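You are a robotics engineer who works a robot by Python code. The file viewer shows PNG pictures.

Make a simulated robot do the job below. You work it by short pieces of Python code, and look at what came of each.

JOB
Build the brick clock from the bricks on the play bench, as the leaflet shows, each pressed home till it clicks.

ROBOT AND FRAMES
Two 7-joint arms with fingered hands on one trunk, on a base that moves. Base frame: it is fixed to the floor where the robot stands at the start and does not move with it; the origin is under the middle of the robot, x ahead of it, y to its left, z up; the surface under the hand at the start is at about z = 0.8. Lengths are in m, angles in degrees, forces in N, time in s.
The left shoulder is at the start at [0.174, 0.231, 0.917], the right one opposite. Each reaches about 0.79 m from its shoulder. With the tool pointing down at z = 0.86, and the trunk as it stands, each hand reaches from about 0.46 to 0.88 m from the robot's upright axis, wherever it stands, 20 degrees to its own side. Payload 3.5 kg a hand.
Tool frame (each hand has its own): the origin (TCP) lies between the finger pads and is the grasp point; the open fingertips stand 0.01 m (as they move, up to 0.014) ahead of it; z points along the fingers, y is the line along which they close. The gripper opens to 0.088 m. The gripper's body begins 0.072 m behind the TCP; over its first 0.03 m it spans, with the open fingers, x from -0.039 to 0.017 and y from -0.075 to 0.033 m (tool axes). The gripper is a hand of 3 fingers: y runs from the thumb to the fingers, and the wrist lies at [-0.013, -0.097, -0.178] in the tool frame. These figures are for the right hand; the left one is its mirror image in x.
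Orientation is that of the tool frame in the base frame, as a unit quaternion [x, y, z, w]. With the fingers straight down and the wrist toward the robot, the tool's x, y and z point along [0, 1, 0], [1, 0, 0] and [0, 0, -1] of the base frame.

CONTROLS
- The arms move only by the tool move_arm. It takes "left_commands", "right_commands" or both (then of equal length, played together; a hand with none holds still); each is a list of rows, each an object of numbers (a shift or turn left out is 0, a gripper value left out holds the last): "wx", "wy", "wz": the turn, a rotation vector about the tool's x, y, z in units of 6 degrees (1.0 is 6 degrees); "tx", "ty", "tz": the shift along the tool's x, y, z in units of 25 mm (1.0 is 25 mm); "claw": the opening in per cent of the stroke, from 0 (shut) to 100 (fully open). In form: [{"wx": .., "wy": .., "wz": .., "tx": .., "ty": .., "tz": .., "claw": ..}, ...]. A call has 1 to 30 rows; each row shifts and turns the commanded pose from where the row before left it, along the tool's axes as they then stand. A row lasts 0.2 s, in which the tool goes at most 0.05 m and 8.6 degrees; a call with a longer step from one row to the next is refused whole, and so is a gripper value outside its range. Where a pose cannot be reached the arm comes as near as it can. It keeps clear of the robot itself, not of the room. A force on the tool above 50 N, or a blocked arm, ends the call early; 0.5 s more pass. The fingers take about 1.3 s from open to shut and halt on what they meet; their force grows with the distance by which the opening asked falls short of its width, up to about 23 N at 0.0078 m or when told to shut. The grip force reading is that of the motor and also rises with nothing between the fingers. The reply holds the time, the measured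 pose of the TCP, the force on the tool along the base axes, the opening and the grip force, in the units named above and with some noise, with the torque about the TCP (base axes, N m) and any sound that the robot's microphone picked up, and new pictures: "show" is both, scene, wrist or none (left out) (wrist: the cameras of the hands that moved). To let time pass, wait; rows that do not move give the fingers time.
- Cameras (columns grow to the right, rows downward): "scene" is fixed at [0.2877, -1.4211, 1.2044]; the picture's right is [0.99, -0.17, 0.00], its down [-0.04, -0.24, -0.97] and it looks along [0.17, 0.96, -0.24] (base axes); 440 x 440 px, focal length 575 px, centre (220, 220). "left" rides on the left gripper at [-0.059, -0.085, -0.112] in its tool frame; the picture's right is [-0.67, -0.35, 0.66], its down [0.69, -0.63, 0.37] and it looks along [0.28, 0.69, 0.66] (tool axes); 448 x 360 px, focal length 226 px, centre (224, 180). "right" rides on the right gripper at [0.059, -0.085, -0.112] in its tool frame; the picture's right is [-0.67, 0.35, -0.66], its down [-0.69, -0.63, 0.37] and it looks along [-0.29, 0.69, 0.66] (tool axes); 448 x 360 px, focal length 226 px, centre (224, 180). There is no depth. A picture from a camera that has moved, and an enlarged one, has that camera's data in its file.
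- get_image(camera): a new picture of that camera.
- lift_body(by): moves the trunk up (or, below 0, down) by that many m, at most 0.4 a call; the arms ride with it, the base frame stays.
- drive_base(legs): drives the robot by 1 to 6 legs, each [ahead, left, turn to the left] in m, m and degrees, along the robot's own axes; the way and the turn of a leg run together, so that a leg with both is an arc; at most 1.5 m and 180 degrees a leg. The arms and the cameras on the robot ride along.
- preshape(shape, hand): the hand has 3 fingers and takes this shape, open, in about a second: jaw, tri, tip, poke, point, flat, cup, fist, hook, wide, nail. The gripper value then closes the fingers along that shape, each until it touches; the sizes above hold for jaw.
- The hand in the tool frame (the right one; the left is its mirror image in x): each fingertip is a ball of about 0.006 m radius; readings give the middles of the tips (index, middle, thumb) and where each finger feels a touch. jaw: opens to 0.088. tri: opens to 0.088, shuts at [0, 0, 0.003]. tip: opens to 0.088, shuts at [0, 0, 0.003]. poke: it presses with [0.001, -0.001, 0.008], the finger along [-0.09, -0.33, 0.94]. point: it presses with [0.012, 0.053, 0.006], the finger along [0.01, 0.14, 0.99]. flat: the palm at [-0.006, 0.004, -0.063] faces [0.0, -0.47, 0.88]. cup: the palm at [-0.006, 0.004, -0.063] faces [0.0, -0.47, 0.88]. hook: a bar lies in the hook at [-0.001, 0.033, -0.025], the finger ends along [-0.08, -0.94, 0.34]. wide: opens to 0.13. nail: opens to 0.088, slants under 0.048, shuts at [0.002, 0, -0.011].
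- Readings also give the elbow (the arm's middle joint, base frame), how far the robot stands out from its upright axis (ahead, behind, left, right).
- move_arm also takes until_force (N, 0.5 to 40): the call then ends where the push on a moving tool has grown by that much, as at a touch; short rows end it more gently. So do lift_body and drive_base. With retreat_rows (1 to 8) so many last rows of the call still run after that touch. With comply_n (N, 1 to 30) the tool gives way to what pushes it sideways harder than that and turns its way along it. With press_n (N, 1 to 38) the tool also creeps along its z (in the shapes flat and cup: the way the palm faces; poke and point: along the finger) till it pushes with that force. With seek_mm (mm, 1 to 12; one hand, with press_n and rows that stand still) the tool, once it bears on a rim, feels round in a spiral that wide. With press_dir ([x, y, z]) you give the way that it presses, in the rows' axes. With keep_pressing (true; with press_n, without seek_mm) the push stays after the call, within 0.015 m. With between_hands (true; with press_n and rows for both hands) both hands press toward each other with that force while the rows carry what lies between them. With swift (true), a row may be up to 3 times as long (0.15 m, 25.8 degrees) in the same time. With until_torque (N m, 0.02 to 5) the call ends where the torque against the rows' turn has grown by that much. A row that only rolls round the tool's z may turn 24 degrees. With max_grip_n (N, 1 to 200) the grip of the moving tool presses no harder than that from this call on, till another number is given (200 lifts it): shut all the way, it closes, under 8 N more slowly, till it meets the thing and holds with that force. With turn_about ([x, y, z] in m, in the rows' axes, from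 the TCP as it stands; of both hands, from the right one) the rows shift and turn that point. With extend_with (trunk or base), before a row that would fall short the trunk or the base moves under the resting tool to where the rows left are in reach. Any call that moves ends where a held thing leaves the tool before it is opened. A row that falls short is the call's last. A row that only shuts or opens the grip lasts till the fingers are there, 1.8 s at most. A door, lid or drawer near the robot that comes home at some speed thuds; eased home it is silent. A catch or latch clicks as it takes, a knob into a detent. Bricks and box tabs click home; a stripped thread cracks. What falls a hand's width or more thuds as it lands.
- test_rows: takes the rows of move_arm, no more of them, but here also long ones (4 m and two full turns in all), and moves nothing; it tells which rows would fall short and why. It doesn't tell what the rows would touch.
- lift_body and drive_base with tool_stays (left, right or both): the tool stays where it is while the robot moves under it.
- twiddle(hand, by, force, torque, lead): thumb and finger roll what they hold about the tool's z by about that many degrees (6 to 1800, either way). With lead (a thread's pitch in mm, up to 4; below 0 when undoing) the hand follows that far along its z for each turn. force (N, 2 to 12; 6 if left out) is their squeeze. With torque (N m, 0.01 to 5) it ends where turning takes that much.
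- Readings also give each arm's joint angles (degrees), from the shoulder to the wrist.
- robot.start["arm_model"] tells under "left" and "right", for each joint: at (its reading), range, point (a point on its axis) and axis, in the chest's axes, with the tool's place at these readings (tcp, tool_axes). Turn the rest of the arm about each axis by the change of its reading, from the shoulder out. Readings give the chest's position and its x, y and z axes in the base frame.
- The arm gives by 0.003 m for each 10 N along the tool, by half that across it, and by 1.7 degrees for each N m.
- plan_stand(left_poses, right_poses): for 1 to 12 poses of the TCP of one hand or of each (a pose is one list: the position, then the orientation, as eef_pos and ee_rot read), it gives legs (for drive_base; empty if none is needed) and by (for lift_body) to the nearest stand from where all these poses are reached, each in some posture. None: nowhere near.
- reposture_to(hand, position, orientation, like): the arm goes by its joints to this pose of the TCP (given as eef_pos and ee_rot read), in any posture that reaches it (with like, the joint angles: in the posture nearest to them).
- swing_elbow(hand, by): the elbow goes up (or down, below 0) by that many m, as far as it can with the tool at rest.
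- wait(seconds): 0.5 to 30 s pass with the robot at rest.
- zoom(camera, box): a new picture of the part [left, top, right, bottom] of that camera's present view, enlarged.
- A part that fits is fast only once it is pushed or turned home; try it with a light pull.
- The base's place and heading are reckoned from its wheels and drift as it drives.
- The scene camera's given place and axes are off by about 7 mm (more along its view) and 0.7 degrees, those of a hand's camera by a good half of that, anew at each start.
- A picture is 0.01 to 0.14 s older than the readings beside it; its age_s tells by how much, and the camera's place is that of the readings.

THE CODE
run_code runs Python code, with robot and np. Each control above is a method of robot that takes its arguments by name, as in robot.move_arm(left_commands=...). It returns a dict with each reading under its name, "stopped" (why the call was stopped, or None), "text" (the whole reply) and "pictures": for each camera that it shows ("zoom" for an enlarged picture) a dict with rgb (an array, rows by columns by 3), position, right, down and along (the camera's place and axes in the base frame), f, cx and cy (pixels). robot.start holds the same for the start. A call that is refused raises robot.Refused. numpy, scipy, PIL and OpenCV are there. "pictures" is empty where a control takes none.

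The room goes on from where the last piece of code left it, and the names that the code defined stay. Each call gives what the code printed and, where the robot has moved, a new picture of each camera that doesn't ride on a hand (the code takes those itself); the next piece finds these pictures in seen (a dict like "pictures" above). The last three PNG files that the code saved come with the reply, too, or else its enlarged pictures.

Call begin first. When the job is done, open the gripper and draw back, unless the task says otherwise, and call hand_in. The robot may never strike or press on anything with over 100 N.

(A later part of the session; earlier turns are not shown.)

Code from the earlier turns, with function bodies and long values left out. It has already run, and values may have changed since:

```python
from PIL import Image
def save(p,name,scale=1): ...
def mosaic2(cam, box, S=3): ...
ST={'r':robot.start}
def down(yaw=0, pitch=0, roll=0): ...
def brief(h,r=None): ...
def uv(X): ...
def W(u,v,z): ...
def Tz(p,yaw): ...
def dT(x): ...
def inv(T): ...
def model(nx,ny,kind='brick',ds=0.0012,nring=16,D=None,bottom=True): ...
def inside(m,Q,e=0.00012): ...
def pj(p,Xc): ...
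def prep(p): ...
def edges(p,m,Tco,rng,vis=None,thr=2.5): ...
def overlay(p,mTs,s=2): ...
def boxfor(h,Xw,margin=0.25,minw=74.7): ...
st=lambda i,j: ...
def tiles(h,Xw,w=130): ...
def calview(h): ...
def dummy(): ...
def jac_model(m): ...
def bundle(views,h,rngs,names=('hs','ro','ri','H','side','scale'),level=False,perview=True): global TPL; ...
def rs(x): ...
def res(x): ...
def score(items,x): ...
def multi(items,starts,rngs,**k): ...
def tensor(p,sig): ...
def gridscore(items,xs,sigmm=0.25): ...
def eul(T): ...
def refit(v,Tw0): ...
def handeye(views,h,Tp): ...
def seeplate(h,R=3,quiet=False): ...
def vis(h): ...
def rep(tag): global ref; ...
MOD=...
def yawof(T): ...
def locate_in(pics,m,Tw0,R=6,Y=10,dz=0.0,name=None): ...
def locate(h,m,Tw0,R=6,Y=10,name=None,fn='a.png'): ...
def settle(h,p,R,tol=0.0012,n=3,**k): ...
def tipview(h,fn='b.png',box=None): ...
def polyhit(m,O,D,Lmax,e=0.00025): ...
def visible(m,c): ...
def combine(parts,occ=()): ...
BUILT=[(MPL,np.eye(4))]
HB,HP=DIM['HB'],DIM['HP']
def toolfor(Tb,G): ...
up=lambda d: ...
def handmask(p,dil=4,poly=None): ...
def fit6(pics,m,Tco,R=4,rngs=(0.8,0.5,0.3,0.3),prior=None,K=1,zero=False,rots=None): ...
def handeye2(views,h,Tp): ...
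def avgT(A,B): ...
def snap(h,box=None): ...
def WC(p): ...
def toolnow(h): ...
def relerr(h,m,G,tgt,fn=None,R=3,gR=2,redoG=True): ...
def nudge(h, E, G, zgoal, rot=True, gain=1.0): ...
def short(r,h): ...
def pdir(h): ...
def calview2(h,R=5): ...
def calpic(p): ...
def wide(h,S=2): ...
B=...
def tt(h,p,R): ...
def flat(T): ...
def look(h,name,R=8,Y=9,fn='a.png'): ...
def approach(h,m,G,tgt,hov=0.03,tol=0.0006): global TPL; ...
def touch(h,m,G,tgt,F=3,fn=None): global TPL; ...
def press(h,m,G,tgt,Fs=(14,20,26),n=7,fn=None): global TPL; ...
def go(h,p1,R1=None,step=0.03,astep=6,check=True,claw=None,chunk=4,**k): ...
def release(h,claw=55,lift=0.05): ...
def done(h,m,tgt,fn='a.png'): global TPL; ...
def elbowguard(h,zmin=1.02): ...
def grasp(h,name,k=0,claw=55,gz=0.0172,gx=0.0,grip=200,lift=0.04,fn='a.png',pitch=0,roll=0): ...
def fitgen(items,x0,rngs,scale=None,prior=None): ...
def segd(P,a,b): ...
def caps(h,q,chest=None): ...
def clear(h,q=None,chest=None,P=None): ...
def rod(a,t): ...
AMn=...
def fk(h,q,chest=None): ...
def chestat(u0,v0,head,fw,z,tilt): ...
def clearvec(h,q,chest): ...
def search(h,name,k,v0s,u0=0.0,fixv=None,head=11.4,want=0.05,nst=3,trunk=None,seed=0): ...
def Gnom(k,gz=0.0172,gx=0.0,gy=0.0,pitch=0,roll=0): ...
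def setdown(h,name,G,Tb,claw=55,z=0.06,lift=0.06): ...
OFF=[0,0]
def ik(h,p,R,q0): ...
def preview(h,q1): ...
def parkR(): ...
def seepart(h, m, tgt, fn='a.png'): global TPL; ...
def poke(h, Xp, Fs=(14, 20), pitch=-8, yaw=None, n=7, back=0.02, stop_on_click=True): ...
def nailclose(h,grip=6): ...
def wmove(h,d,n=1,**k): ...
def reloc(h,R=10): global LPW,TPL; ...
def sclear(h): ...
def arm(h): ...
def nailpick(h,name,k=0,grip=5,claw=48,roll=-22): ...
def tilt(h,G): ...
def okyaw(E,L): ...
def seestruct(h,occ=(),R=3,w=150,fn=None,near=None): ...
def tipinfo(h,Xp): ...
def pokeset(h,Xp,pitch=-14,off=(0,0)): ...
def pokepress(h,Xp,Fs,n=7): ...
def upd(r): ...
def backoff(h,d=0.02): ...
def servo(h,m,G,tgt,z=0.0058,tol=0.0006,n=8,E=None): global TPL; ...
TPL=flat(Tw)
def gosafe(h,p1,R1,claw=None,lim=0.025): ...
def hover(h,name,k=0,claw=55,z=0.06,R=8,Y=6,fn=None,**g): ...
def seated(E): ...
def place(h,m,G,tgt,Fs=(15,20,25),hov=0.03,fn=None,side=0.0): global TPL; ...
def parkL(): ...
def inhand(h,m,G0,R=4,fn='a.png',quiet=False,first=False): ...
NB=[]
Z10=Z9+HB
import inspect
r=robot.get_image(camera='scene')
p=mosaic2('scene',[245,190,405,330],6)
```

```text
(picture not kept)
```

```python
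h='right'
gosafe(h,W(0.43,-0.08,1.0),down(11))
gosafe(h,W(0.37,-0.225,0.98),down(10))
T,inf=hover(h,'whiteB',fn='a.png')
```

```text
right [ 108   19  -82  100   97 -108  141] elbow [ 0.361 -0.374  1.232] leaflet fing 0.262 model palm 0.098
   right [ 105   42  -88  135   94 -110  156] elbow [ 0.353 -0.501  1.241] leaflet fing 0.182 model palm 0.145
   right [  95   31 -100  132   81 -114  169] elbow [ 0.368 -0.461  1.168] leaflet fing 0.162 model palm 0.095
loc whiteB [ 0.3808 -0.1505  0.8005] uv [ 0.3451 -0.2204] yaw 7.8 n 317 inl 0.98
at 1197 s; pictures: scene, a.png
```

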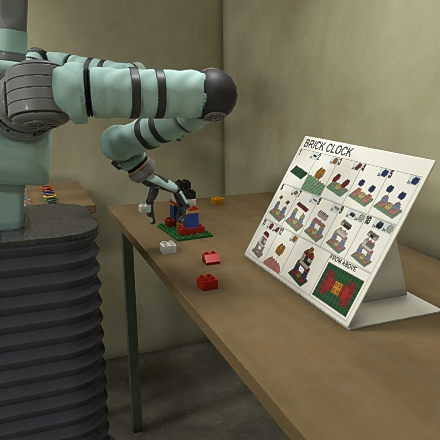

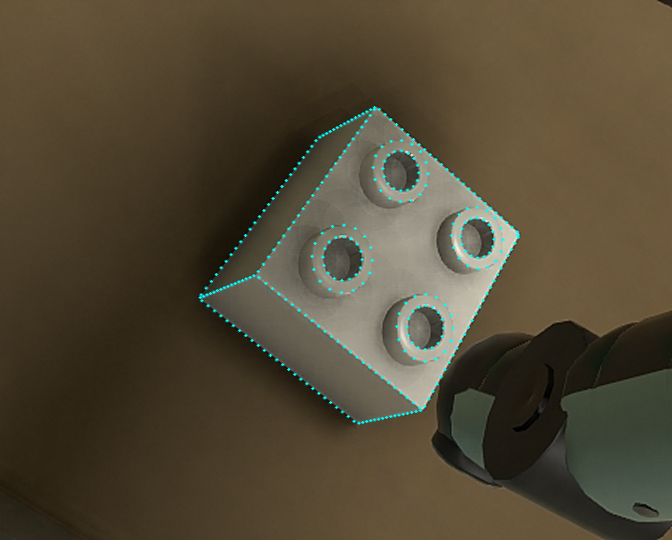

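```python
G=grasp(h,'whiteB',lift=0.06,fn='a.png')
gosafe(h,W(0.38,-0.22,0.98),down(11))
gosafe(h,W(0.43,-0.13,1.0),down(13))
```

```text
loc whiteB [ 0.3801 -0.1509  0.8004] uv [ 0.3443 -0.2206] yaw 7.7 n 294 inl 0.91
loc whiteB [ 0.38   -0.1509  0.8006] uv [ 0.3442 -0.2207] yaw 8.0 n 204 inl 0.88
right t=1203.2 [ 0.3792 -0.1497  0.818 ] ypr [ 7.5 -0.1  0.1] F [-0.2, 0.3, -0.5] op 0.0217 gf 22.8 stop: None 
   right [  87   28 -105  126   70 -112  168] elbow [ 0.363 -0.46   1.115] leaflet fing 0.143 model palm 0.081
right t=1206.2 [ 0.3779 -0.1504  0.8791] ypr [ 7.5 -0.1  0.1] F [0.7, 0.1, 0.7] op 0.0217 gf 22.8 stop: None 
    right_mean force: [0.28, -0.02, 0.29] | right_ft_torque: [-0.01, 0.02, 0.0] | right_fingertips: [[0.0062, 0.0167, 0.0023], [-0.0093, 0.0163, 0.0039], [0.0006, -0.0208, 0.0024]] | right_touch: [[0.0066, 0.0136, 0.0037], [-0.0096, 0.0141, 0.0034], [0.0012, -0.0184, 0.0036]]
inhand [-0.3 -1.5 17.9] rot [ 1.76  0.69 -0.32] n 222 inl 0.99 score 176
   right [ 104   42  -86  133   94 -109  151] elbow [ 0.354 -0.504  1.238] leaflet fing 0.178 model palm 0.140
   right [ 106   29  -82  111   95 -107  140] elbow [ 0.367 -0.428  1.228] leaflet fing 0.219 model palm 0.107
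at 1213 s; pictures: scene, a.png
```

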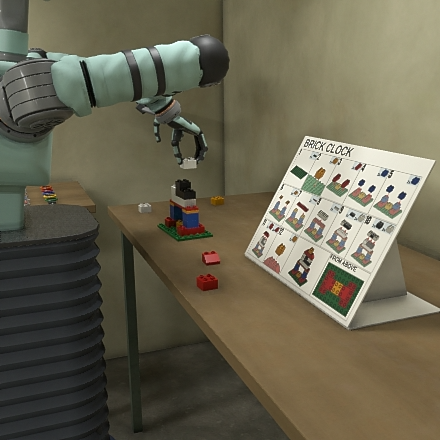

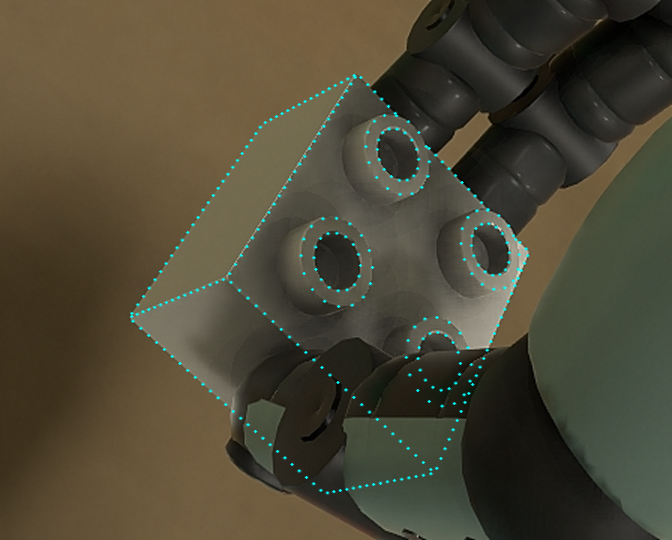

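```python
K22=BUILT[-1];print(K22[1][:3,3])
NB=[K22];m=MOD['2x2'];tgt=Tz([0,-0.032,Z10],0)
ok,E,G=place(h,m,G,tgt,Fs=(15,20),hov=0.034,side=-0.003,fn='a.png');print(ok)
```

```text
[0.     0.     0.1152]
   right [ 102   23  -83  104   90 -104  134] elbow [ 0.368 -0.401  1.2  ] leaflet fing 0.233 model palm 0.069
inhand [-1.5 -1.8 17.7] rot [ 1.32 -0.56 -0.1 ] n 224 inl 0.98 score 175
err mm [-0.2 -3.  35. ] ypr [ 0.22  0.31 -1.53] | G [-1.5 -1.8 17.7] inl 0.00/0 | plate [0.4385 0.0175 0.8005] [14.48  0.11  0.15] inl 0.72/5671
err mm [-0.  -0.3 27.2] ypr [0.21 0.16 0.16] | G [-1.5 -1.8 17.7] inl 0.00/0 | plate [0.4379 0.017  0.8008] [14.47  0.13  0.15] inl 0.72/5413
err mm [ 0.8 -2.3  8.6] ypr [-0.16 -0.34  0.12] | G [-1.4 -1.8 17.6] inl 0.98/182 | plate [0.4375 0.0166 0.8005] [14.41  0.15  0.06] inl 0.77/4721
err mm [-0.   0.1  5.6] ypr [-0.15 -0.31  0.14] | G [-1.4 -1.8 17.6] inl 0.00/0 | plate [0.4386 0.0174 0.8004] [14.53  0.12  0.16] inl 0.76/4494
right t=1218.1 [ 0.4478 -0.0123  0.9365] ypr [16.1  0.1  0.6] F [0.5, -0.9, -0.5] op 0.0211 gf 23.2 stop: stopped in row 6 (right hand): the force on the tool changed by as much as was asked; the commanded pose now lies on the row's line, as far along as the tool got 
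err mm [0.1 0.  3.5] ypr [-0.13 -0.22  0.84] | G [-1.2 -1.7 17.6] inl 0.98/171 | plate [0.4386 0.0173 0.8005] [14.15  0.08  0.07] inl 0.76/4419
   right [  99   21  -85  103   84 -102  135] elbow [ 0.373 -0.404  1.179] leaflet upper 0.228 model palm 0.039
  >> heard: click
right t=1219.8 [ 0.4483 -0.0138  0.9312] ypr [16.1 -0.   0.8] F [0.6, 0.9, 15.4] op 0.0215 gf 22.7 stop: None ['heard: click']
err mm [ 0.2 -0.1 -0.2] ypr [-0.08 -0.1  -0.28] | G [-1.6 -1.8 16.4] inl 0.99/127 | plate [0.439  0.0167 0.8004] [14.02  0.13  0.18] inl 0.78/4258
True
at 1220 s; pictures: scene, a.png, b.png
```

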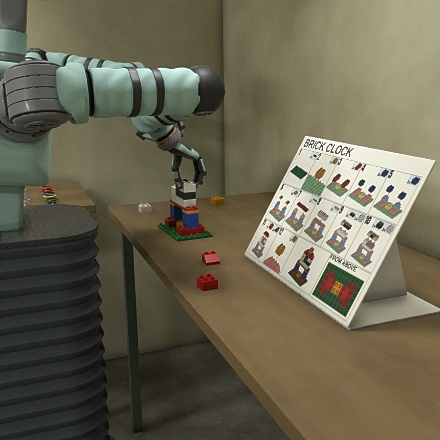

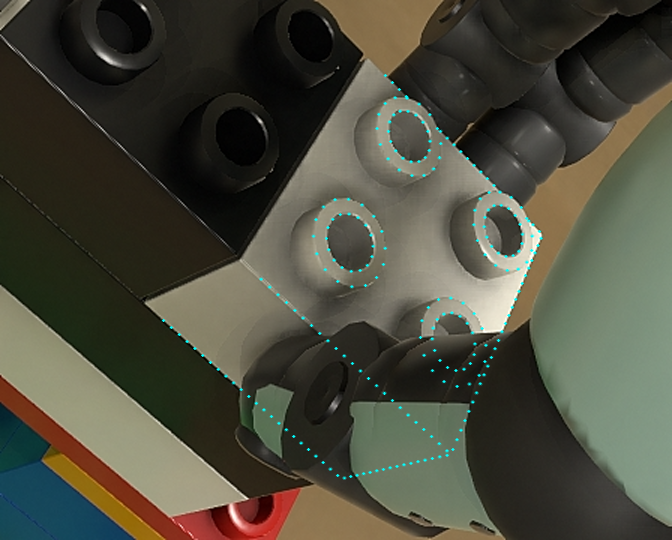

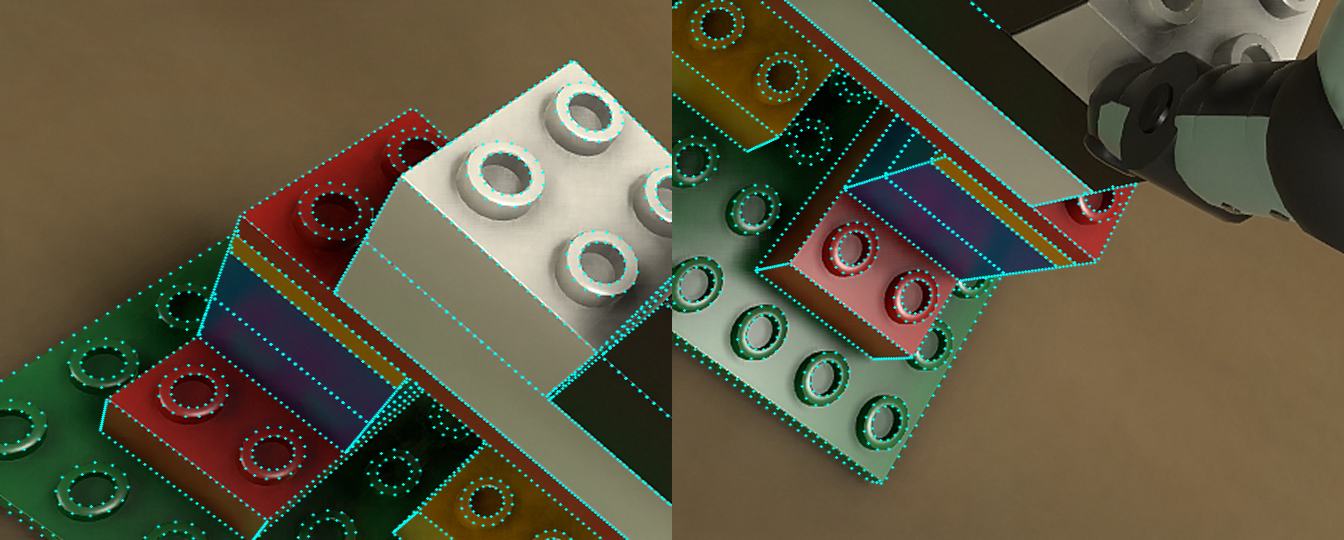

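```python
release(h);NB=[];done(h,m,tgt,fn=None)
gosafe('right',W(0.43,-0.14,1.01),down(11));gosafe('right',W(0.42,-0.36,1.0),down(11))
h='left'
print(eul(B['whiteC'][1]))
for k in (0,1):
    pp,Rr=toolfor(B['whiteC'][1],Gnom(k));print(k,Rr.as_matrix()[:,1].round(2));tt(h,pp,Rr)
dummy()
```

```text
right t=1223.2 [ 0.4497 -0.0117  0.9335] ypr [16.   0.1  0.6] F [0.4, 0.5, -0.3] op 0.0469 gf 0.0 stop: None 
right t=1224.6 [ 0.4479 -0.0124  0.9805] ypr [16.   0.1  0.6] F [0.6, -0.1, 0.4] op 0.0471 gf 0.0 stop: None 
plate [0.439  0.0171 0.8008] [15.32  0.13  0.11] inl 0.76
   right [ 108   31  -82  112   98 -107  141] elbow [ 0.362 -0.439  1.239] leaflet fing 0.211 model palm 0.111
   right [ 92  75 -78 139  87 -94 120] elbow [ 0.265 -0.652  1.229] leaflet fing 0.122 model palm 0.251
[-77.4   0.   -0. ]
0 [ 0.22 -0.98  0.  ]
left [0.347 0.273 0.818] every row is in reach
1 [0.98 0.22 0.  ]
left [0.347 0.273 0.818] every row is in reach
at 1234 s; pictures: scene, a.png
```

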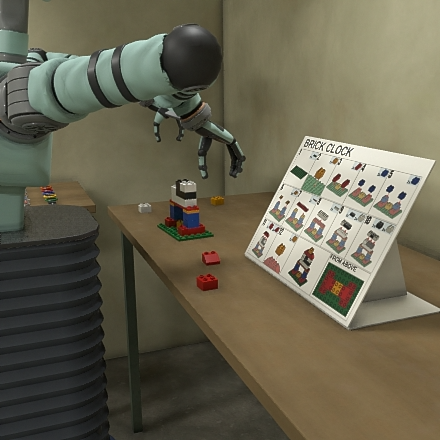

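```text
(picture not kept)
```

```python
B['whiteC'][1]=B['whiteC'][1]@Tz([0,0,0],90)
T,inf=hover(h,'whiteC',fn='b.png')
G=grasp(h,'whiteC',lift=0.06,fn='a.png')
gosafe(h,W(0.42,0.17,0.98),down(12))
tgt=Tz([0,0.032,Z10],0)
tt(h,*toolfor(TPL@up(0.034)@tgt,G));tt(h,*toolfor(TPL@tgt,G))
```

```text
left [ 47 106 -71 129  47 -40  86] elbow [0.098 0.336 1.223] leaflet cam 0.505 model cam 0.185
loc whiteC [0.3485 0.2731 0.8005] uv [0.3942 0.2016] yaw 12.6 n 321 inl 0.99
loc whiteC [0.3489 0.2733 0.8007] uv [0.3946 0.2017] yaw 12.7 n 302 inl 0.97
loc whiteC [0.3496 0.2733 0.8002] uv [0.3953 0.2015] yaw 12.4 n 202 inl 0.99
loc whiteC [0.3488 0.2733 0.8007] uv [0.3946 0.2017] yaw 12.5 n 209 inl 1.00
left t=1246.4 [0.3492 0.2731 0.8187] ypr [12.7 -0.1 -0.1] F [0.3, -0.6, 1.2] op 0.0218 gf 23.5 stop: None 
   left [ 40  97 -72 123  34 -39  92] elbow [0.113 0.341 1.181] leaflet cam 0.493 model cam 0.166
left t=1249.6 [0.3488 0.2724 0.8782] ypr [12.7 -0.1 -0.1] F [0.4, 0.2, 1.1] op 0.0215 gf 22.6 stop: None 
    left_mean force: [0.49, -0.24, -0.09] | left_ft_torque: [-0.01, -0.02, 0.02] | left_fingertips: [[-0.0019, 0.0171, 0.0031], [0.0096, 0.0169, 0.0026], [-0.0009, -0.0206, 0.0019]] | left_touch: [[-0.0019, 0.0154, 0.0029], [0.0089, 0.0143, 0.0029], [-0.0009, -0.017, 0.0028]]
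inhand [ 0.1 -1.6 17.2] rot [-5.18  0.23 -0.1 ] n 217 inl 0.98 score 171
   left [ 58 109 -60 132  80 -53  71] elbow [0.092 0.33  1.248] leaflet palm 0.496 model palm 0.203
left [0.432 0.048 0.967] every row is in reach
left [0.432 0.048 0.933] every row is in reach
at 1253 s; pictures: scene, b.png, a.png
```

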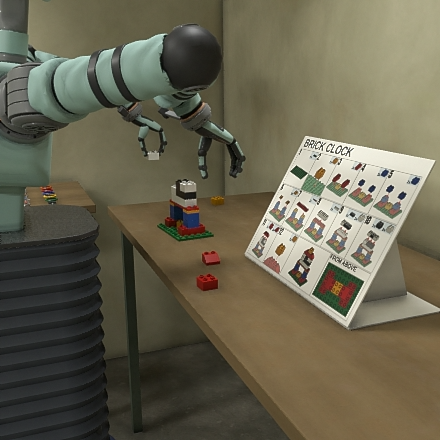

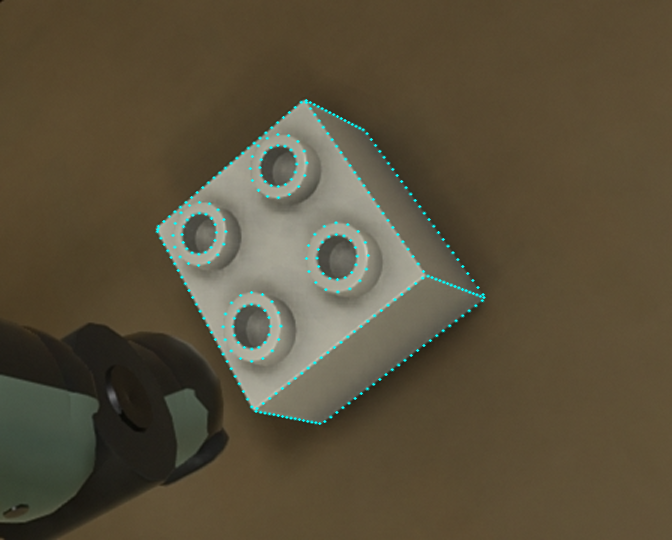

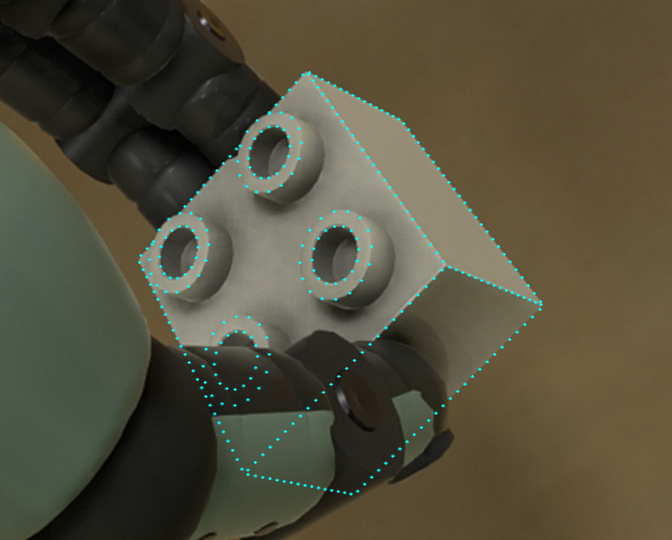

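```python
gosafe(h,W(0.43,0.01,1.0),down(13))
NB=[K22]
ok,E,G=place(h,m,G,tgt,Fs=(15,20),hov=0.034,side=0.003,fn='a.png');print(ok)
```

```text
left [ 78  77 -64 137  86 -97 112] elbow [0.238 0.29  1.195] leaflet fing 0.343 model palm 0.113
   left [ 76  68 -67 135  81 -99 116] elbow [0.269 0.265 1.167] leaflet fing 0.298 model palm 0.069
inhand [-0.3 -1.8 17.2] rot [-4.56  1.51 -0.  ] n 231 inl 0.99 score 188
Traceback (most recent call last):
  File "code149", line 3, in <module>
    ok,E,G=place(h,m,G,tgt,Fs=(15,20),hov=0.034,side=0.003,fn='a.png');print(ok)
           ~~~~~^^^^^^^^^^^^^^^^^^^^^^^^^^^^^^^^^^^^^^^^^^^^^^^^^^^^^^
  File "code137", line 26, in place
    E,G,Tw=relerr(h,m,G,t2,R=4,redoG=False);TPL=flat(Tw)
           ~~~~~~^^^^^^^^^^^^^^^^^^^^^^^^^^
  File "code39", line 21, in relerr
    Tw,inf=seestruct(h,occ=[(m,inv(TPL)@tool@G)],R=R,fn=fn and 'b.png')
           ~~~~~~~~~^^^^^^^^^^^^^^^^^^^^^^^^^^^^^^^^^^^^^^^^^^^^^^^^^^^
  File "code124", line 15, in seestruct
    if inf['inl']<0.62: raise Bad('structure fit poor %.2f'%inf['inl'])
                        ^^^^^^^^^^^^^^^^^^^^^^^^^^^^^^^^^^^^^^^^^^^^^^^
Bad: structure fit poor 0.62
at 1259 s; pictures: scene, 3949_zoom.png, 3950_zoom.png, 3951_zoom.png
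```

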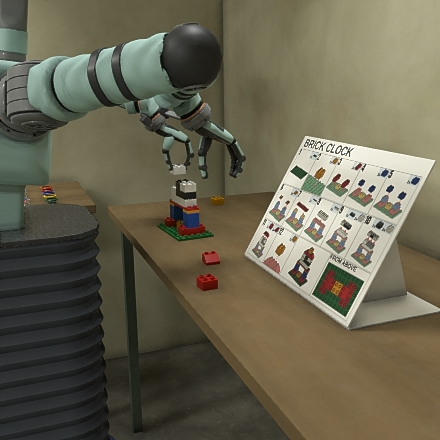

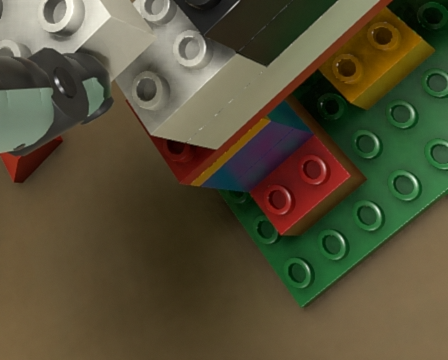

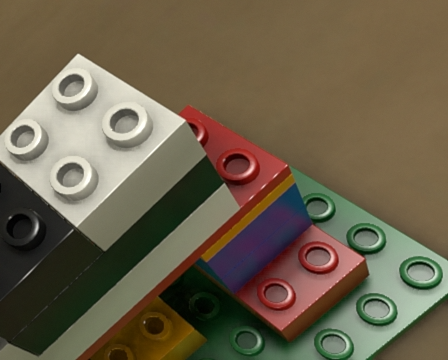

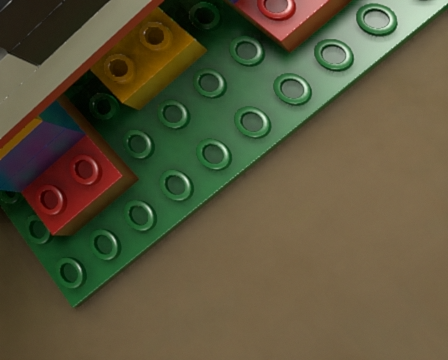

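```python
src=inspect.getsource(seestruct).replace("inf['inl']<0.62","inf['inl']<SLIM");SLIM=0.5
import linecache
def redefine(src,name):
    linecache.cache[name]=(len(src),None,src.splitlines(True),name);exec(compile(src,name,'exec'),globals())
redefine(src,'seestruct2')
G,inf=inhand(h,m,G,fn=None)
Tw,inf=seestruct(h,occ=[(m,inv(TPL)@toolnow(h)@G)],R=6,fn='b.png');print(Tw[:3,3],eul(Tw),inf['inl'],inf['n'],TPL[:3,3],eul(TPL))
```

```text
inhand [-0.3 -1.8 17.2] rot [-4.56  1.51 -0.01] n 231 inl 1.00 score 187
[0.4384 0.0168 0.7997] [15.41  0.27 -0.24] 0.6182719546742209 5648 [0.439  0.0171 0.8005] [15.32  0.   -0.  ]
at 1259 s; pictures: b.png
```

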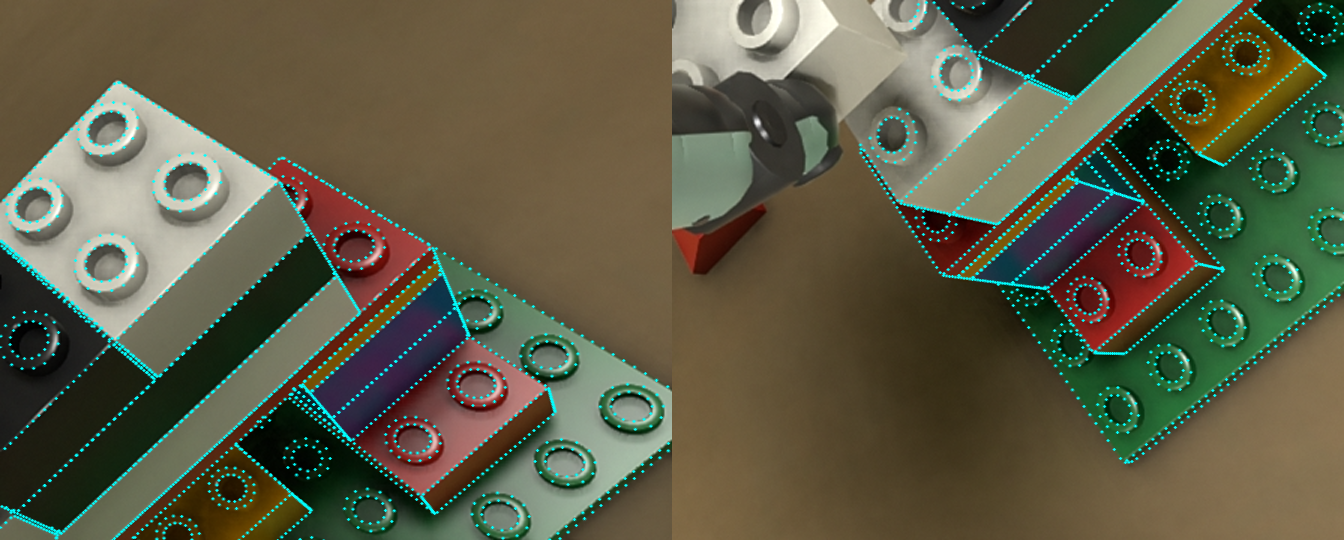

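```python
SLIM=0.55
redefine(src.replace("((4.4,0.72),(10,0.65))","((4.4,0.66),(10,0.58))"),'seestruct3')
ok,E,G=place(h,m,G,tgt,Fs=(15,20),hov=0.034,side=0.003,fn='a.png');print(ok)
```

```text
left [ 76  69 -67 135  80 -98 116] elbow [0.267 0.262 1.168] leaflet fing 0.299 model palm 0.070
inhand [-0.2 -1.7 17.3] rot [-1.65  0.69  0.26] n 231 inl 0.99 score 189
err mm [-1.1  0.9 35.4] ypr [-3.03  0.14 -0.48] | G [-0.2 -1.7 17.3] inl 0.00/0 | plate [0.4387 0.018  0.8007] [15.36  0.22 -0.27] inl 0.62/5645
err mm [ 0.7 -0.3 25.8] ypr [ 0.02 -0.11 -0.24] | G [-0.2 -1.7 17.3] inl 0.00/0 | plate [0.4383 0.017  0.8003] [15.33  0.33 -0.27] inl 0.64/5050
err mm [-1.   2.5  9.6] ypr [-0.09  0.03 -0.35] | G [-0.3 -1.8 17.2] inl 1.00/203 | plate [0.4385 0.0178 0.7999] [15.36  0.31 -0.25] inl 0.65/4498
err mm [0.3 0.2 6. ] ypr [-0.07  0.06 -0.34] | G [-0.3 -1.8 17.2] inl 0.00/0 | plate [0.4382 0.0169 0.8005] [15.37  0.29 -0.26] inl 0.69/4206
left t=1264.0 [0.4318 0.0496 0.9374] ypr [13.6 -0.2 -1. ] F [0.3, 0.5, 1.8] op 0.0213 gf 22.8 stop: stopped in row 4 (left hand): the force on the tool changed by as much as was asked; the commanded pose now lies on the row's line, as far along as the tool got 
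err mm [0.8 1.2 4.2] ypr [-2.52  0.45 -0.38] | G [ 0.1 -1.9 17. ] inl 0.99/178 | plate [0.4377 0.0166 0.8008] [15.34  0.32 -0.2 ] inl 0.68/4211
not seated, again
err mm [-0.   0.1  7.3] ypr [-2.17  0.28  0.07] | G [ 0.3 -1.8 17.2] inl 0.98/183 | plate [0.4385 0.0165 0.8012] [15.34  0.36 -0.25] inl 0.69/4282
err mm [0.2 0.2 5.5] ypr [0.19 0.16 0.51] | G [ 0.3 -1.8 17.2] inl 0.00/0 | plate [0.4376 0.0173 0.8006] [15.28  0.24 -0.24] inl 0.67/4234
left t=1266.7 [0.4318 0.0493 0.9364] ypr [15.8 -0.5 -0.5] F [0.1, -0.9, 1.5] op 0.0213 gf 23.1 stop: stopped in row 5 (left hand): the force on the tool changed by as much as was asked; the commanded pose now lies on the row's line, as far along as the tool got 
err mm [0.1 0.  3.9] ypr [ 1.32 -0.43 -0.34] | G [-0.7 -1.9 17.1] inl 1.00/177 | plate [0.4384 0.0167 0.8001] [15.65  0.15 -0.23] inl 0.67/4118
left t=1267.8 [0.4325 0.0491 0.9354] ypr [15.7 -0.5 -0.5] F [0.0, -0.8, 5.8] op 0.0213 gf 22.9 stop: None 
err mm [ 0.2 -0.2  3.2] ypr [ 0.13 -0.11 -0.27] | G [-0.3 -1.9 16.8] inl 0.99/171 | plate [0.4388 0.0169 0.8004] [15.7   0.17 -0.23] inl 0.69/4113
   left [  74   64  -71  134   75 -103  126] elbow [0.279 0.253 1.146] leaflet fing 0.291 model palm 0.039
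  >> heard: click
left t=1269.4 [0.4325 0.0478 0.9319] ypr [15.8 -0.7 -0.6] F [-0.5, 0.9, 13.7] op 0.0214 gf 23.3 stop: None ['heard: click']
err mm [ 0.1 -0.3  0. ] ypr [ 0.08  0.23 -0.09] | G [-0.3 -2.1 15.9] inl 1.00/138 | plate [0.4385 0.0156 0.801 ] [15.77  0.1  -0.28] inl 0.70/4011
True
at 1269 s; pictures: scene, a.png, b.png
```

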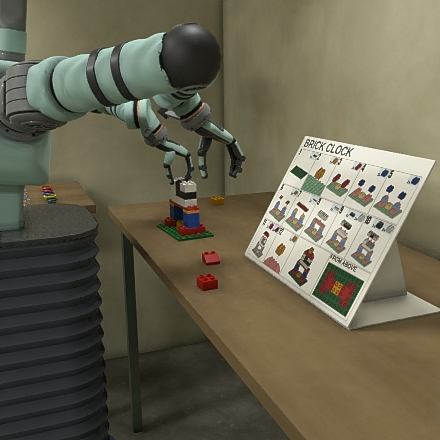

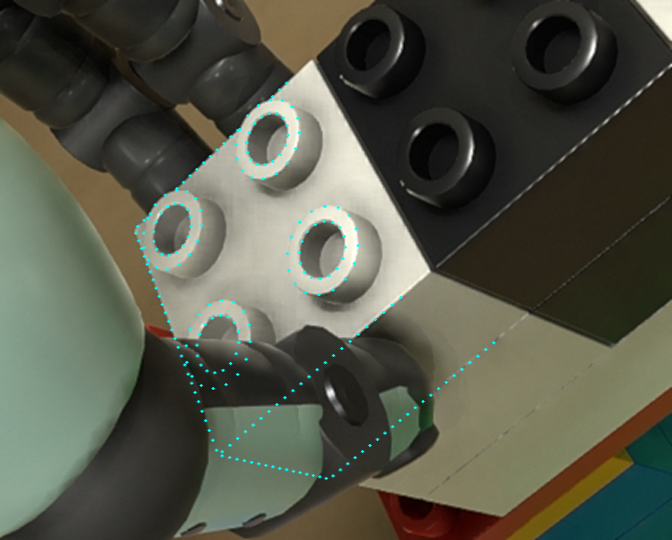

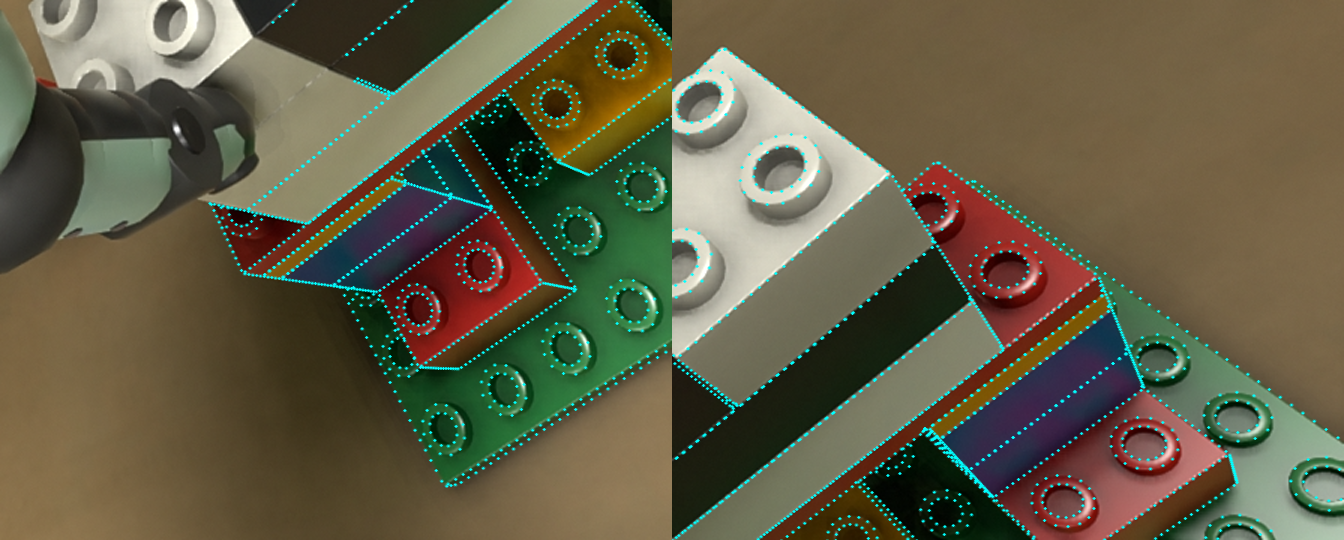

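```python
release(h);NB=[];done(h,m,tgt,fn=None)
gosafe('left',W(0.44,0.0,1.02),down(12));gosafe('left',W(0.47,0.17,1.02),down(11))
h='right';arm(h)
pp,Rr=toolfor(B['red22'][1],Gnom(0));tt(h,pp,Rr);dummy()
```

```text
left t=1272.8 [0.4317 0.0488 0.9327] ypr [15.9 -0.5 -0.5] F [0.7, 0.6, -1.2] op 0.0495 gf 0.1 stop: None 
left t=1274.4 [0.4329 0.0488 0.9796] ypr [15.9 -0.5 -0.5] F [-0.3, 0.4, 0.7] op 0.0493 gf 0.1 stop: None 
plate [0.4388 0.0165 0.7997] [15.99  0.23 -0.19] inl 0.55
   left [ 81  76 -62 135  91 -97 110] elbow [0.244 0.284 1.202] leaflet fing 0.335 model palm 0.123
   left [ 64 101 -56 120  92 -63  64] elbow [0.126 0.328 1.232] leaflet cam 0.485 model cam 0.218
   right [ 91  74 -78 139  86 -94 120] elbow [ 0.265 -0.653  1.227] leaflet fing 0.122 model palm 0.251
right [ 0.434 -0.4    0.818] every row is in reach
at 1282 s; pictures: scene, a.png
```

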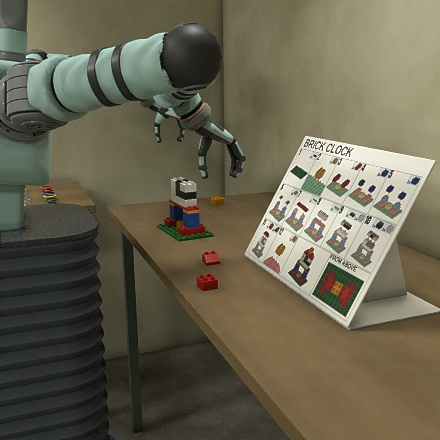

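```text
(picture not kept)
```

```python
gosafe(h,W(0.36,-0.47,0.96),down(15))
T,inf=hover(h,'red22',R=10,Y=8,fn='a.png')
```

```text
Traceback (most recent call last):
  File "code153", line 1, in <module>
    gosafe(h,W(0.36,-0.47,0.96),down(15))
    ~~~~~~^^^^^^^^^^^^^^^^^^^^^^^^^^^^^^^
  File "code137", line 6, in gosafe
    if 'every row is in reach' not in t['text']: raise Bad('NOT REACHABLE '+t['text'])
                                                 ^^^^^^^^^^^^^^^^^^^^^^^^^^^^^^^^^^^^^
Bad: NOT REACHABLE right hand would fall short: row 3, 4 (row 3: joint 4 at its end (1 is at the shoulder); short by 0.032 m and 1.0 degrees; another posture of the arm reaches the last pose; with extend_with the robot looks for a place from which the rows are in reach)
right fingertips at the last pose, as now bent (base frame): [[0.471, -0.38, 0.957], [0.475, -0.393, 0.956], [0.413, -0.4, 0.957]]
at 1282 s; pictures: scene
```

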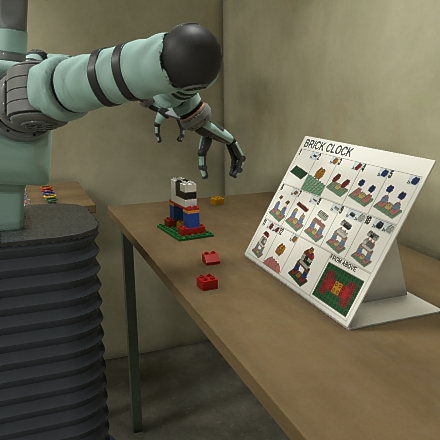

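```python
print(robot.start['chest position'],ST['r']['chest position'],AMn['right']['rng'])
for z in (0.93,0.9,0.878,0.85):
    tt(h,W(0.349,-0.476,z),down(16.6))
    q,e=ik(h,W(0.349,-0.476,z),down(16.6),ST['r'][h+'_joint angles']);print(q.round(),e)
for pt in [(0.41,-0.40,0.93),(0.40,-0.42,0.9),(0.38,-0.45,0.89)]:
    tt(h,W(*pt),down(15))
```

```text
[0.114, 0.0004, 0.9156] [0.0438, -0.1886, 1.1584] [[ -66.  170.]
 [ -23.  147.]
 [-147.  147.]
 [   2.  144.]
 [-164.  164.]
 [-164.  164.]
 [-172.  172.]]
right [ 0.433 -0.401  0.93 ] right hand would fall short: row 2, 3, 4 (row 2: joint 4 at its end (1 is at the shoulder); short by 0.009 m and 0.0 degrees; another posture of the arm reaches the last pose; with extend_with the robot looks for a place from which the rows are in reach)
[  6.  68.  -0. 142.  82. -96.  73.] 15.194321624046975
right [ 0.433 -0.401  0.9  ] right hand would fall short: row 3, 4, 5 (row 3: joint 4 at its end (1 is at the shoulder); short by 0.012 m and 0.0 degrees; another posture of the arm reaches the last pose; with extend_with the robot looks for a place from which the rows are in reach)
[   2.   56.   -0.  142.   74. -101.   68.] 9.79849150408306
right [ 0.433 -0.401  0.878] right hand would fall short: row 4 (row 4: joint 4 at its end (1 is at the shoulder); short by 0.038 m and 1.0 degrees; another posture of the arm reaches the last pose; with extend_with the robot looks for a place from which the rows are in reach)
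[  -1.   48.   -1.  142.   66. -102.   63.] 3.786194454508648
right [ 0.433 -0.401  0.85 ] every row is in reach
[ 27.  90. -53. 142.  41. -66.  96.] 0.05476296336735936
right [ 0.479 -0.314  0.93 ] every row is in reach
right [ 0.473 -0.336  0.9  ] every row is in reach
right [ 0.459 -0.369  0.89 ] every row is in reach
at 1282 s; pictures: scene
```

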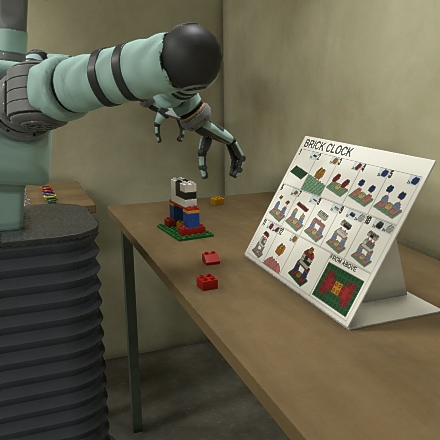

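```python
r=upd(robot.lift_body(by=0.07,tool_stays='both'));print(r['text'][:600]);print(r['chest position']);arm('right');arm('left')
for z in (0.93,0.9,0.878,0.85,0.818):
    tt(h,W(0.349,-0.476,z),down(16.6))
```

```text
clock: 1283.6
left_eef_pos: [0.4302, 0.2572, 1.0179]
left_ee_rot: [0.638, 0.77, 0.0, 0.0]
left_wrist_force: [0.1, 0.2, -0.7]
left_ft_torque: [-0.01, 0.0, -0.01]
left_opening: 0.0493
left_finger_force: 0.0
left_shape: jaw
left_fingertips: [[-0.0055, 0.0298, 0.0037], [0.0092, 0.0304, 0.0043], [0.0003, -0.0309, 0.0027]]
left_joint angles: [55.9, 91.4, -62.1, 115.3, 77.0, -56.6, 66.7]
left_elbow: [0.07, 0.3482, 1.268]
right_eef_pos: [0.4812, -0.2721, 0.9985]
right_ee_rot: [0.637, 0.771, -0.001, -0.001]
right_wrist_force: [0.5, 1.0, 0.4]
right_ft_torque: [0.0, 0.0, -0.02]
right_opening: 0.0471
righ
[0.0224, -0.1923, 1.2312]
   right [ 78  68 -83 133  70 -88 119] elbow [ 0.26  -0.643  1.255] leaflet fing 0.122 model palm 0.251
   left [ 56  91 -62 115  77 -57  67] elbow [0.135 0.328 1.268] leaflet cam 0.486 model cam 0.219
right [ 0.433 -0.401  0.93 ] every row is in reach
right [ 0.433 -0.401  0.9  ] every row is in reach
right [ 0.433 -0.401  0.878] every row is in reach
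right [ 0.433 -0.401  0.85 ] every row is in reach
right [ 0.433 -0.401  0.818] every row is in reach
at 1284 s; pictures: scene
```

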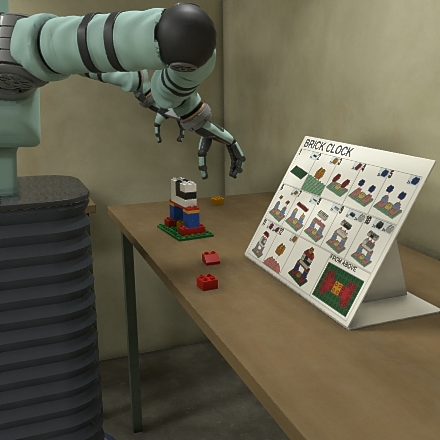

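```python
gosafe(h,W(0.37,-0.46,0.93),down(15))
T,inf=hover(h,'red22',R=10,Y=8,fn='a.png')
```

```text
right [ 60  86 -86 138  43 -65 106] elbow [ 0.158 -0.708  1.247] leaflet fing 0.132 model cam 0.321
   right [ 51  84 -90 133  27 -60 109] elbow [ 0.155 -0.709  1.22 ] leaflet fing 0.121 model palm 0.323
loc red22 [ 0.4334 -0.4003  0.7999] uv [ 0.349  -0.4756] yaw 16.3 n 332 inl 0.93
at 1291 s; pictures: scene, a.png
```

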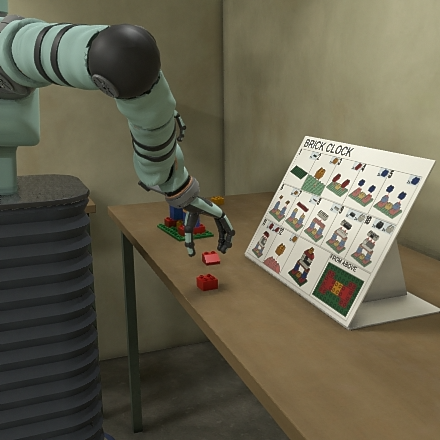

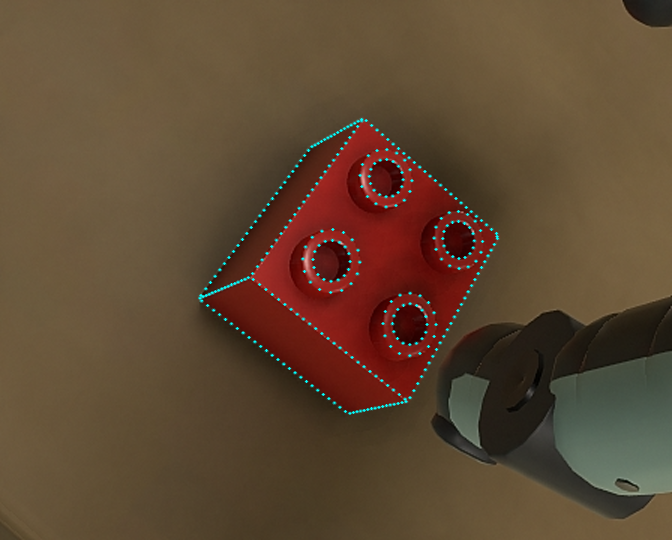

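```python
G=grasp(h,'red22',lift=0.06,fn='a.png')
gosafe(h,W(0.39,-0.40,0.95),down(14))
gosafe(h,W(0.42,-0.25,1.01),down(13))
gosafe(h,W(0.43,-0.11,1.02),down(14))
```

```text
loc red22 [ 0.4338 -0.3992  0.7993] uv [ 0.3496 -0.4747] yaw 16.6 n 306 inl 0.97
loc red22 [ 0.4329 -0.4     0.8001] uv [ 0.3487 -0.4753] yaw 16.6 n 218 inl 0.98
loc red22 [ 0.4333 -0.4002  0.8008] uv [ 0.349  -0.4755] yaw 16.7 n 213 inl 1.00
right t=1297.9 [ 0.432  -0.4003  0.8172] ypr [16.4 -0.1 -0.1] F [-0.5, -0.4, -0.4] op 0.0222 gf 23.2 stop: None 
   right [ 43  76 -89 124  17 -58 112] elbow [ 0.162 -0.701  1.172] leaflet fing 0.101 model palm 0.306
right t=1300.7 [ 0.4329 -0.4007  0.8767] ypr [16.4 -0.1 -0.1] F [0.8, 0.1, -0.6] op 0.0216 gf 23.2 stop: None 
    right_mean force: [0.09, 0.41, 0.24] | right_ft_torque: [0.01, 0.0, -0.01] | right_fingertips: [[0.0049, 0.0175, 0.0035], [-0.0087, 0.0177, 0.0044], [-0.0001, -0.0204, 0.0016]] | right_touch: [[0.0051, 0.0146, 0.0033], [-0.0087, 0.0144, 0.0039], [-0.0005, -0.017, 0.0016]]
inhand [ 0.3 -0.9 16.7] rot [2.4  0.19 0.66] n 221 inl 0.94 score 183
   right [ 66  74 -85 137  54 -80 114] elbow [ 0.218 -0.68   1.229] leaflet fing 0.124 model palm 0.267
   right [  84   46  -82  124   79 -102  131] elbow [ 0.326 -0.548  1.243] leaflet fing 0.146 model palm 0.166
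   right [  92   21  -82  102   85 -106  134] elbow [ 0.346 -0.414  1.243] leaflet fing 0.240 model palm 0.117
at 1314 s; pictures: scene, a.png
```

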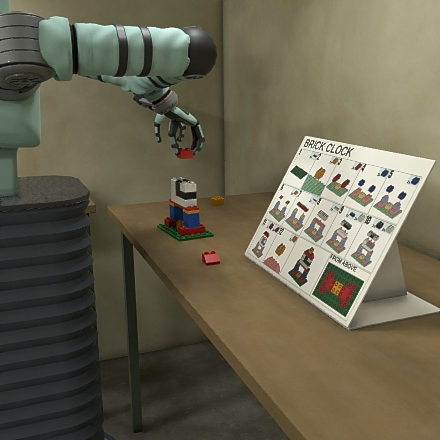

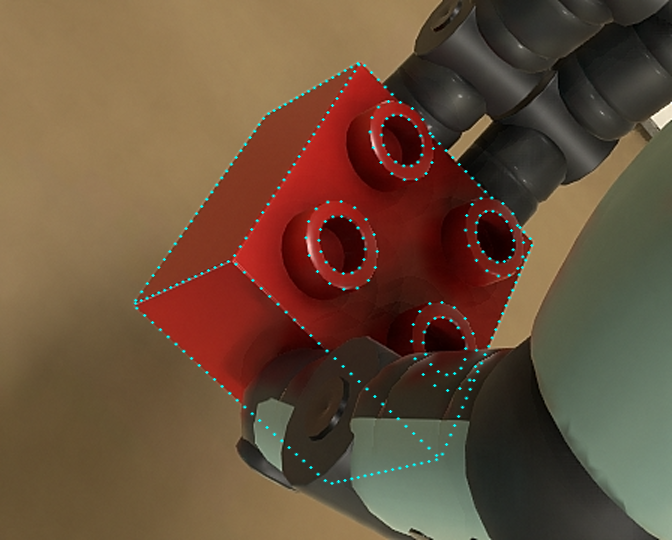

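```python
Z11=Z10+HB;SLIM=0.5
m=MOD['2x2'];tgt=Tz([0,0,Z11],0);NB=[]
ok,E,G=place(h,m,G,tgt,Fs=(15,20),hov=0.03,fn='a.png');print(ok)
```

```text
right [ 89  13 -83  92  76 -99 126] elbow [ 0.342 -0.381  1.209] leaflet upper 0.269 model palm 0.081
inhand [ 1.2 -1.7 16.5] rot [1.24 1.5  0.24] n 224 inl 0.97 score 184
err mm [-1.1  1.8 31.3] ypr [ 1.47 -0.42  1.44] | G [ 1.2 -1.7 16.5] inl 0.00/0 | plate [0.4394 0.0165 0.8009] [16.1   0.05  0.12] inl 0.66/5916
err mm [-0.6 -1.1  9.5] ypr [-0.14  0.14 -0.23] | G [ 1.3 -1.8 16.4] inl 0.98/224 | plate [0.4405 0.0167 0.8004] [16.09  0.12  0.11] inl 0.70/4800
err mm [-0.5 -0.5  5.8] ypr [-0.13  0.09 -0.2 ] | G [ 1.3 -1.8 16.4] inl 0.00/0 | plate [0.4395 0.0167 0.8003] [16.05 -0.04  0.1 ] inl 0.71/4569
err mm [-0.5 -0.8  5.7] ypr [-0.14  0.1  -0.22] | G [ 1.3 -1.8 16.4] inl 0.00/0 | plate [0.4396 0.0168 0.8005] [16.05 -0.04  0.12] inl 0.72/4618
err mm [0.5 0.5 6.2] ypr [-0.14  0.15 -0.21] | G [ 1.3 -1.8 16.3] inl 0.98/225 | plate [0.4388 0.017  0.7999] [16.05  0.05  0.08] inl 0.71/4707
right t=1321.0 [0.4414 0.0175 0.9532] ypr [17.4 -0.7 -1.5] F [0.3, 1.4, 1.1] op 0.0221 gf 22.6 stop: stopped in row 6 (right hand): the force on the tool changed by as much as was asked; the commanded pose now lies on the row's line, as far along as the tool got 
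err mm [ 0.2 -0.   3.2] ypr [-0.08  0.24 -0.38] | G [ 1.3 -1.9 16.3] inl 0.99/219 | plate [0.4396 0.0181 0.7995] [16.11  0.06  0.11] inl 0.73/4570
   right [ 87  10 -85  88  74 -98 126] elbow [ 0.337 -0.368  1.194] leaflet fing 0.264 model palm 0.053
  >> heard: click
right t=1322.5 [0.442  0.0186 0.9507] ypr [17.4 -0.7 -1.4] F [-0.9, 0.1, 14.2] op 0.0223 gf 22.9 stop: None ['heard: click']
err mm [ 0.3 -0.1 -0.2] ypr [-0.14  0.18 -0.16] | G [ 1.3 -1.9 15.3] inl 0.97/210 | plate [0.4396 0.019  0.8008] [16.06  0.15  0.16] inl 0.73/4410
True
at 1323 s; pictures: scene, a.png, b.png
```

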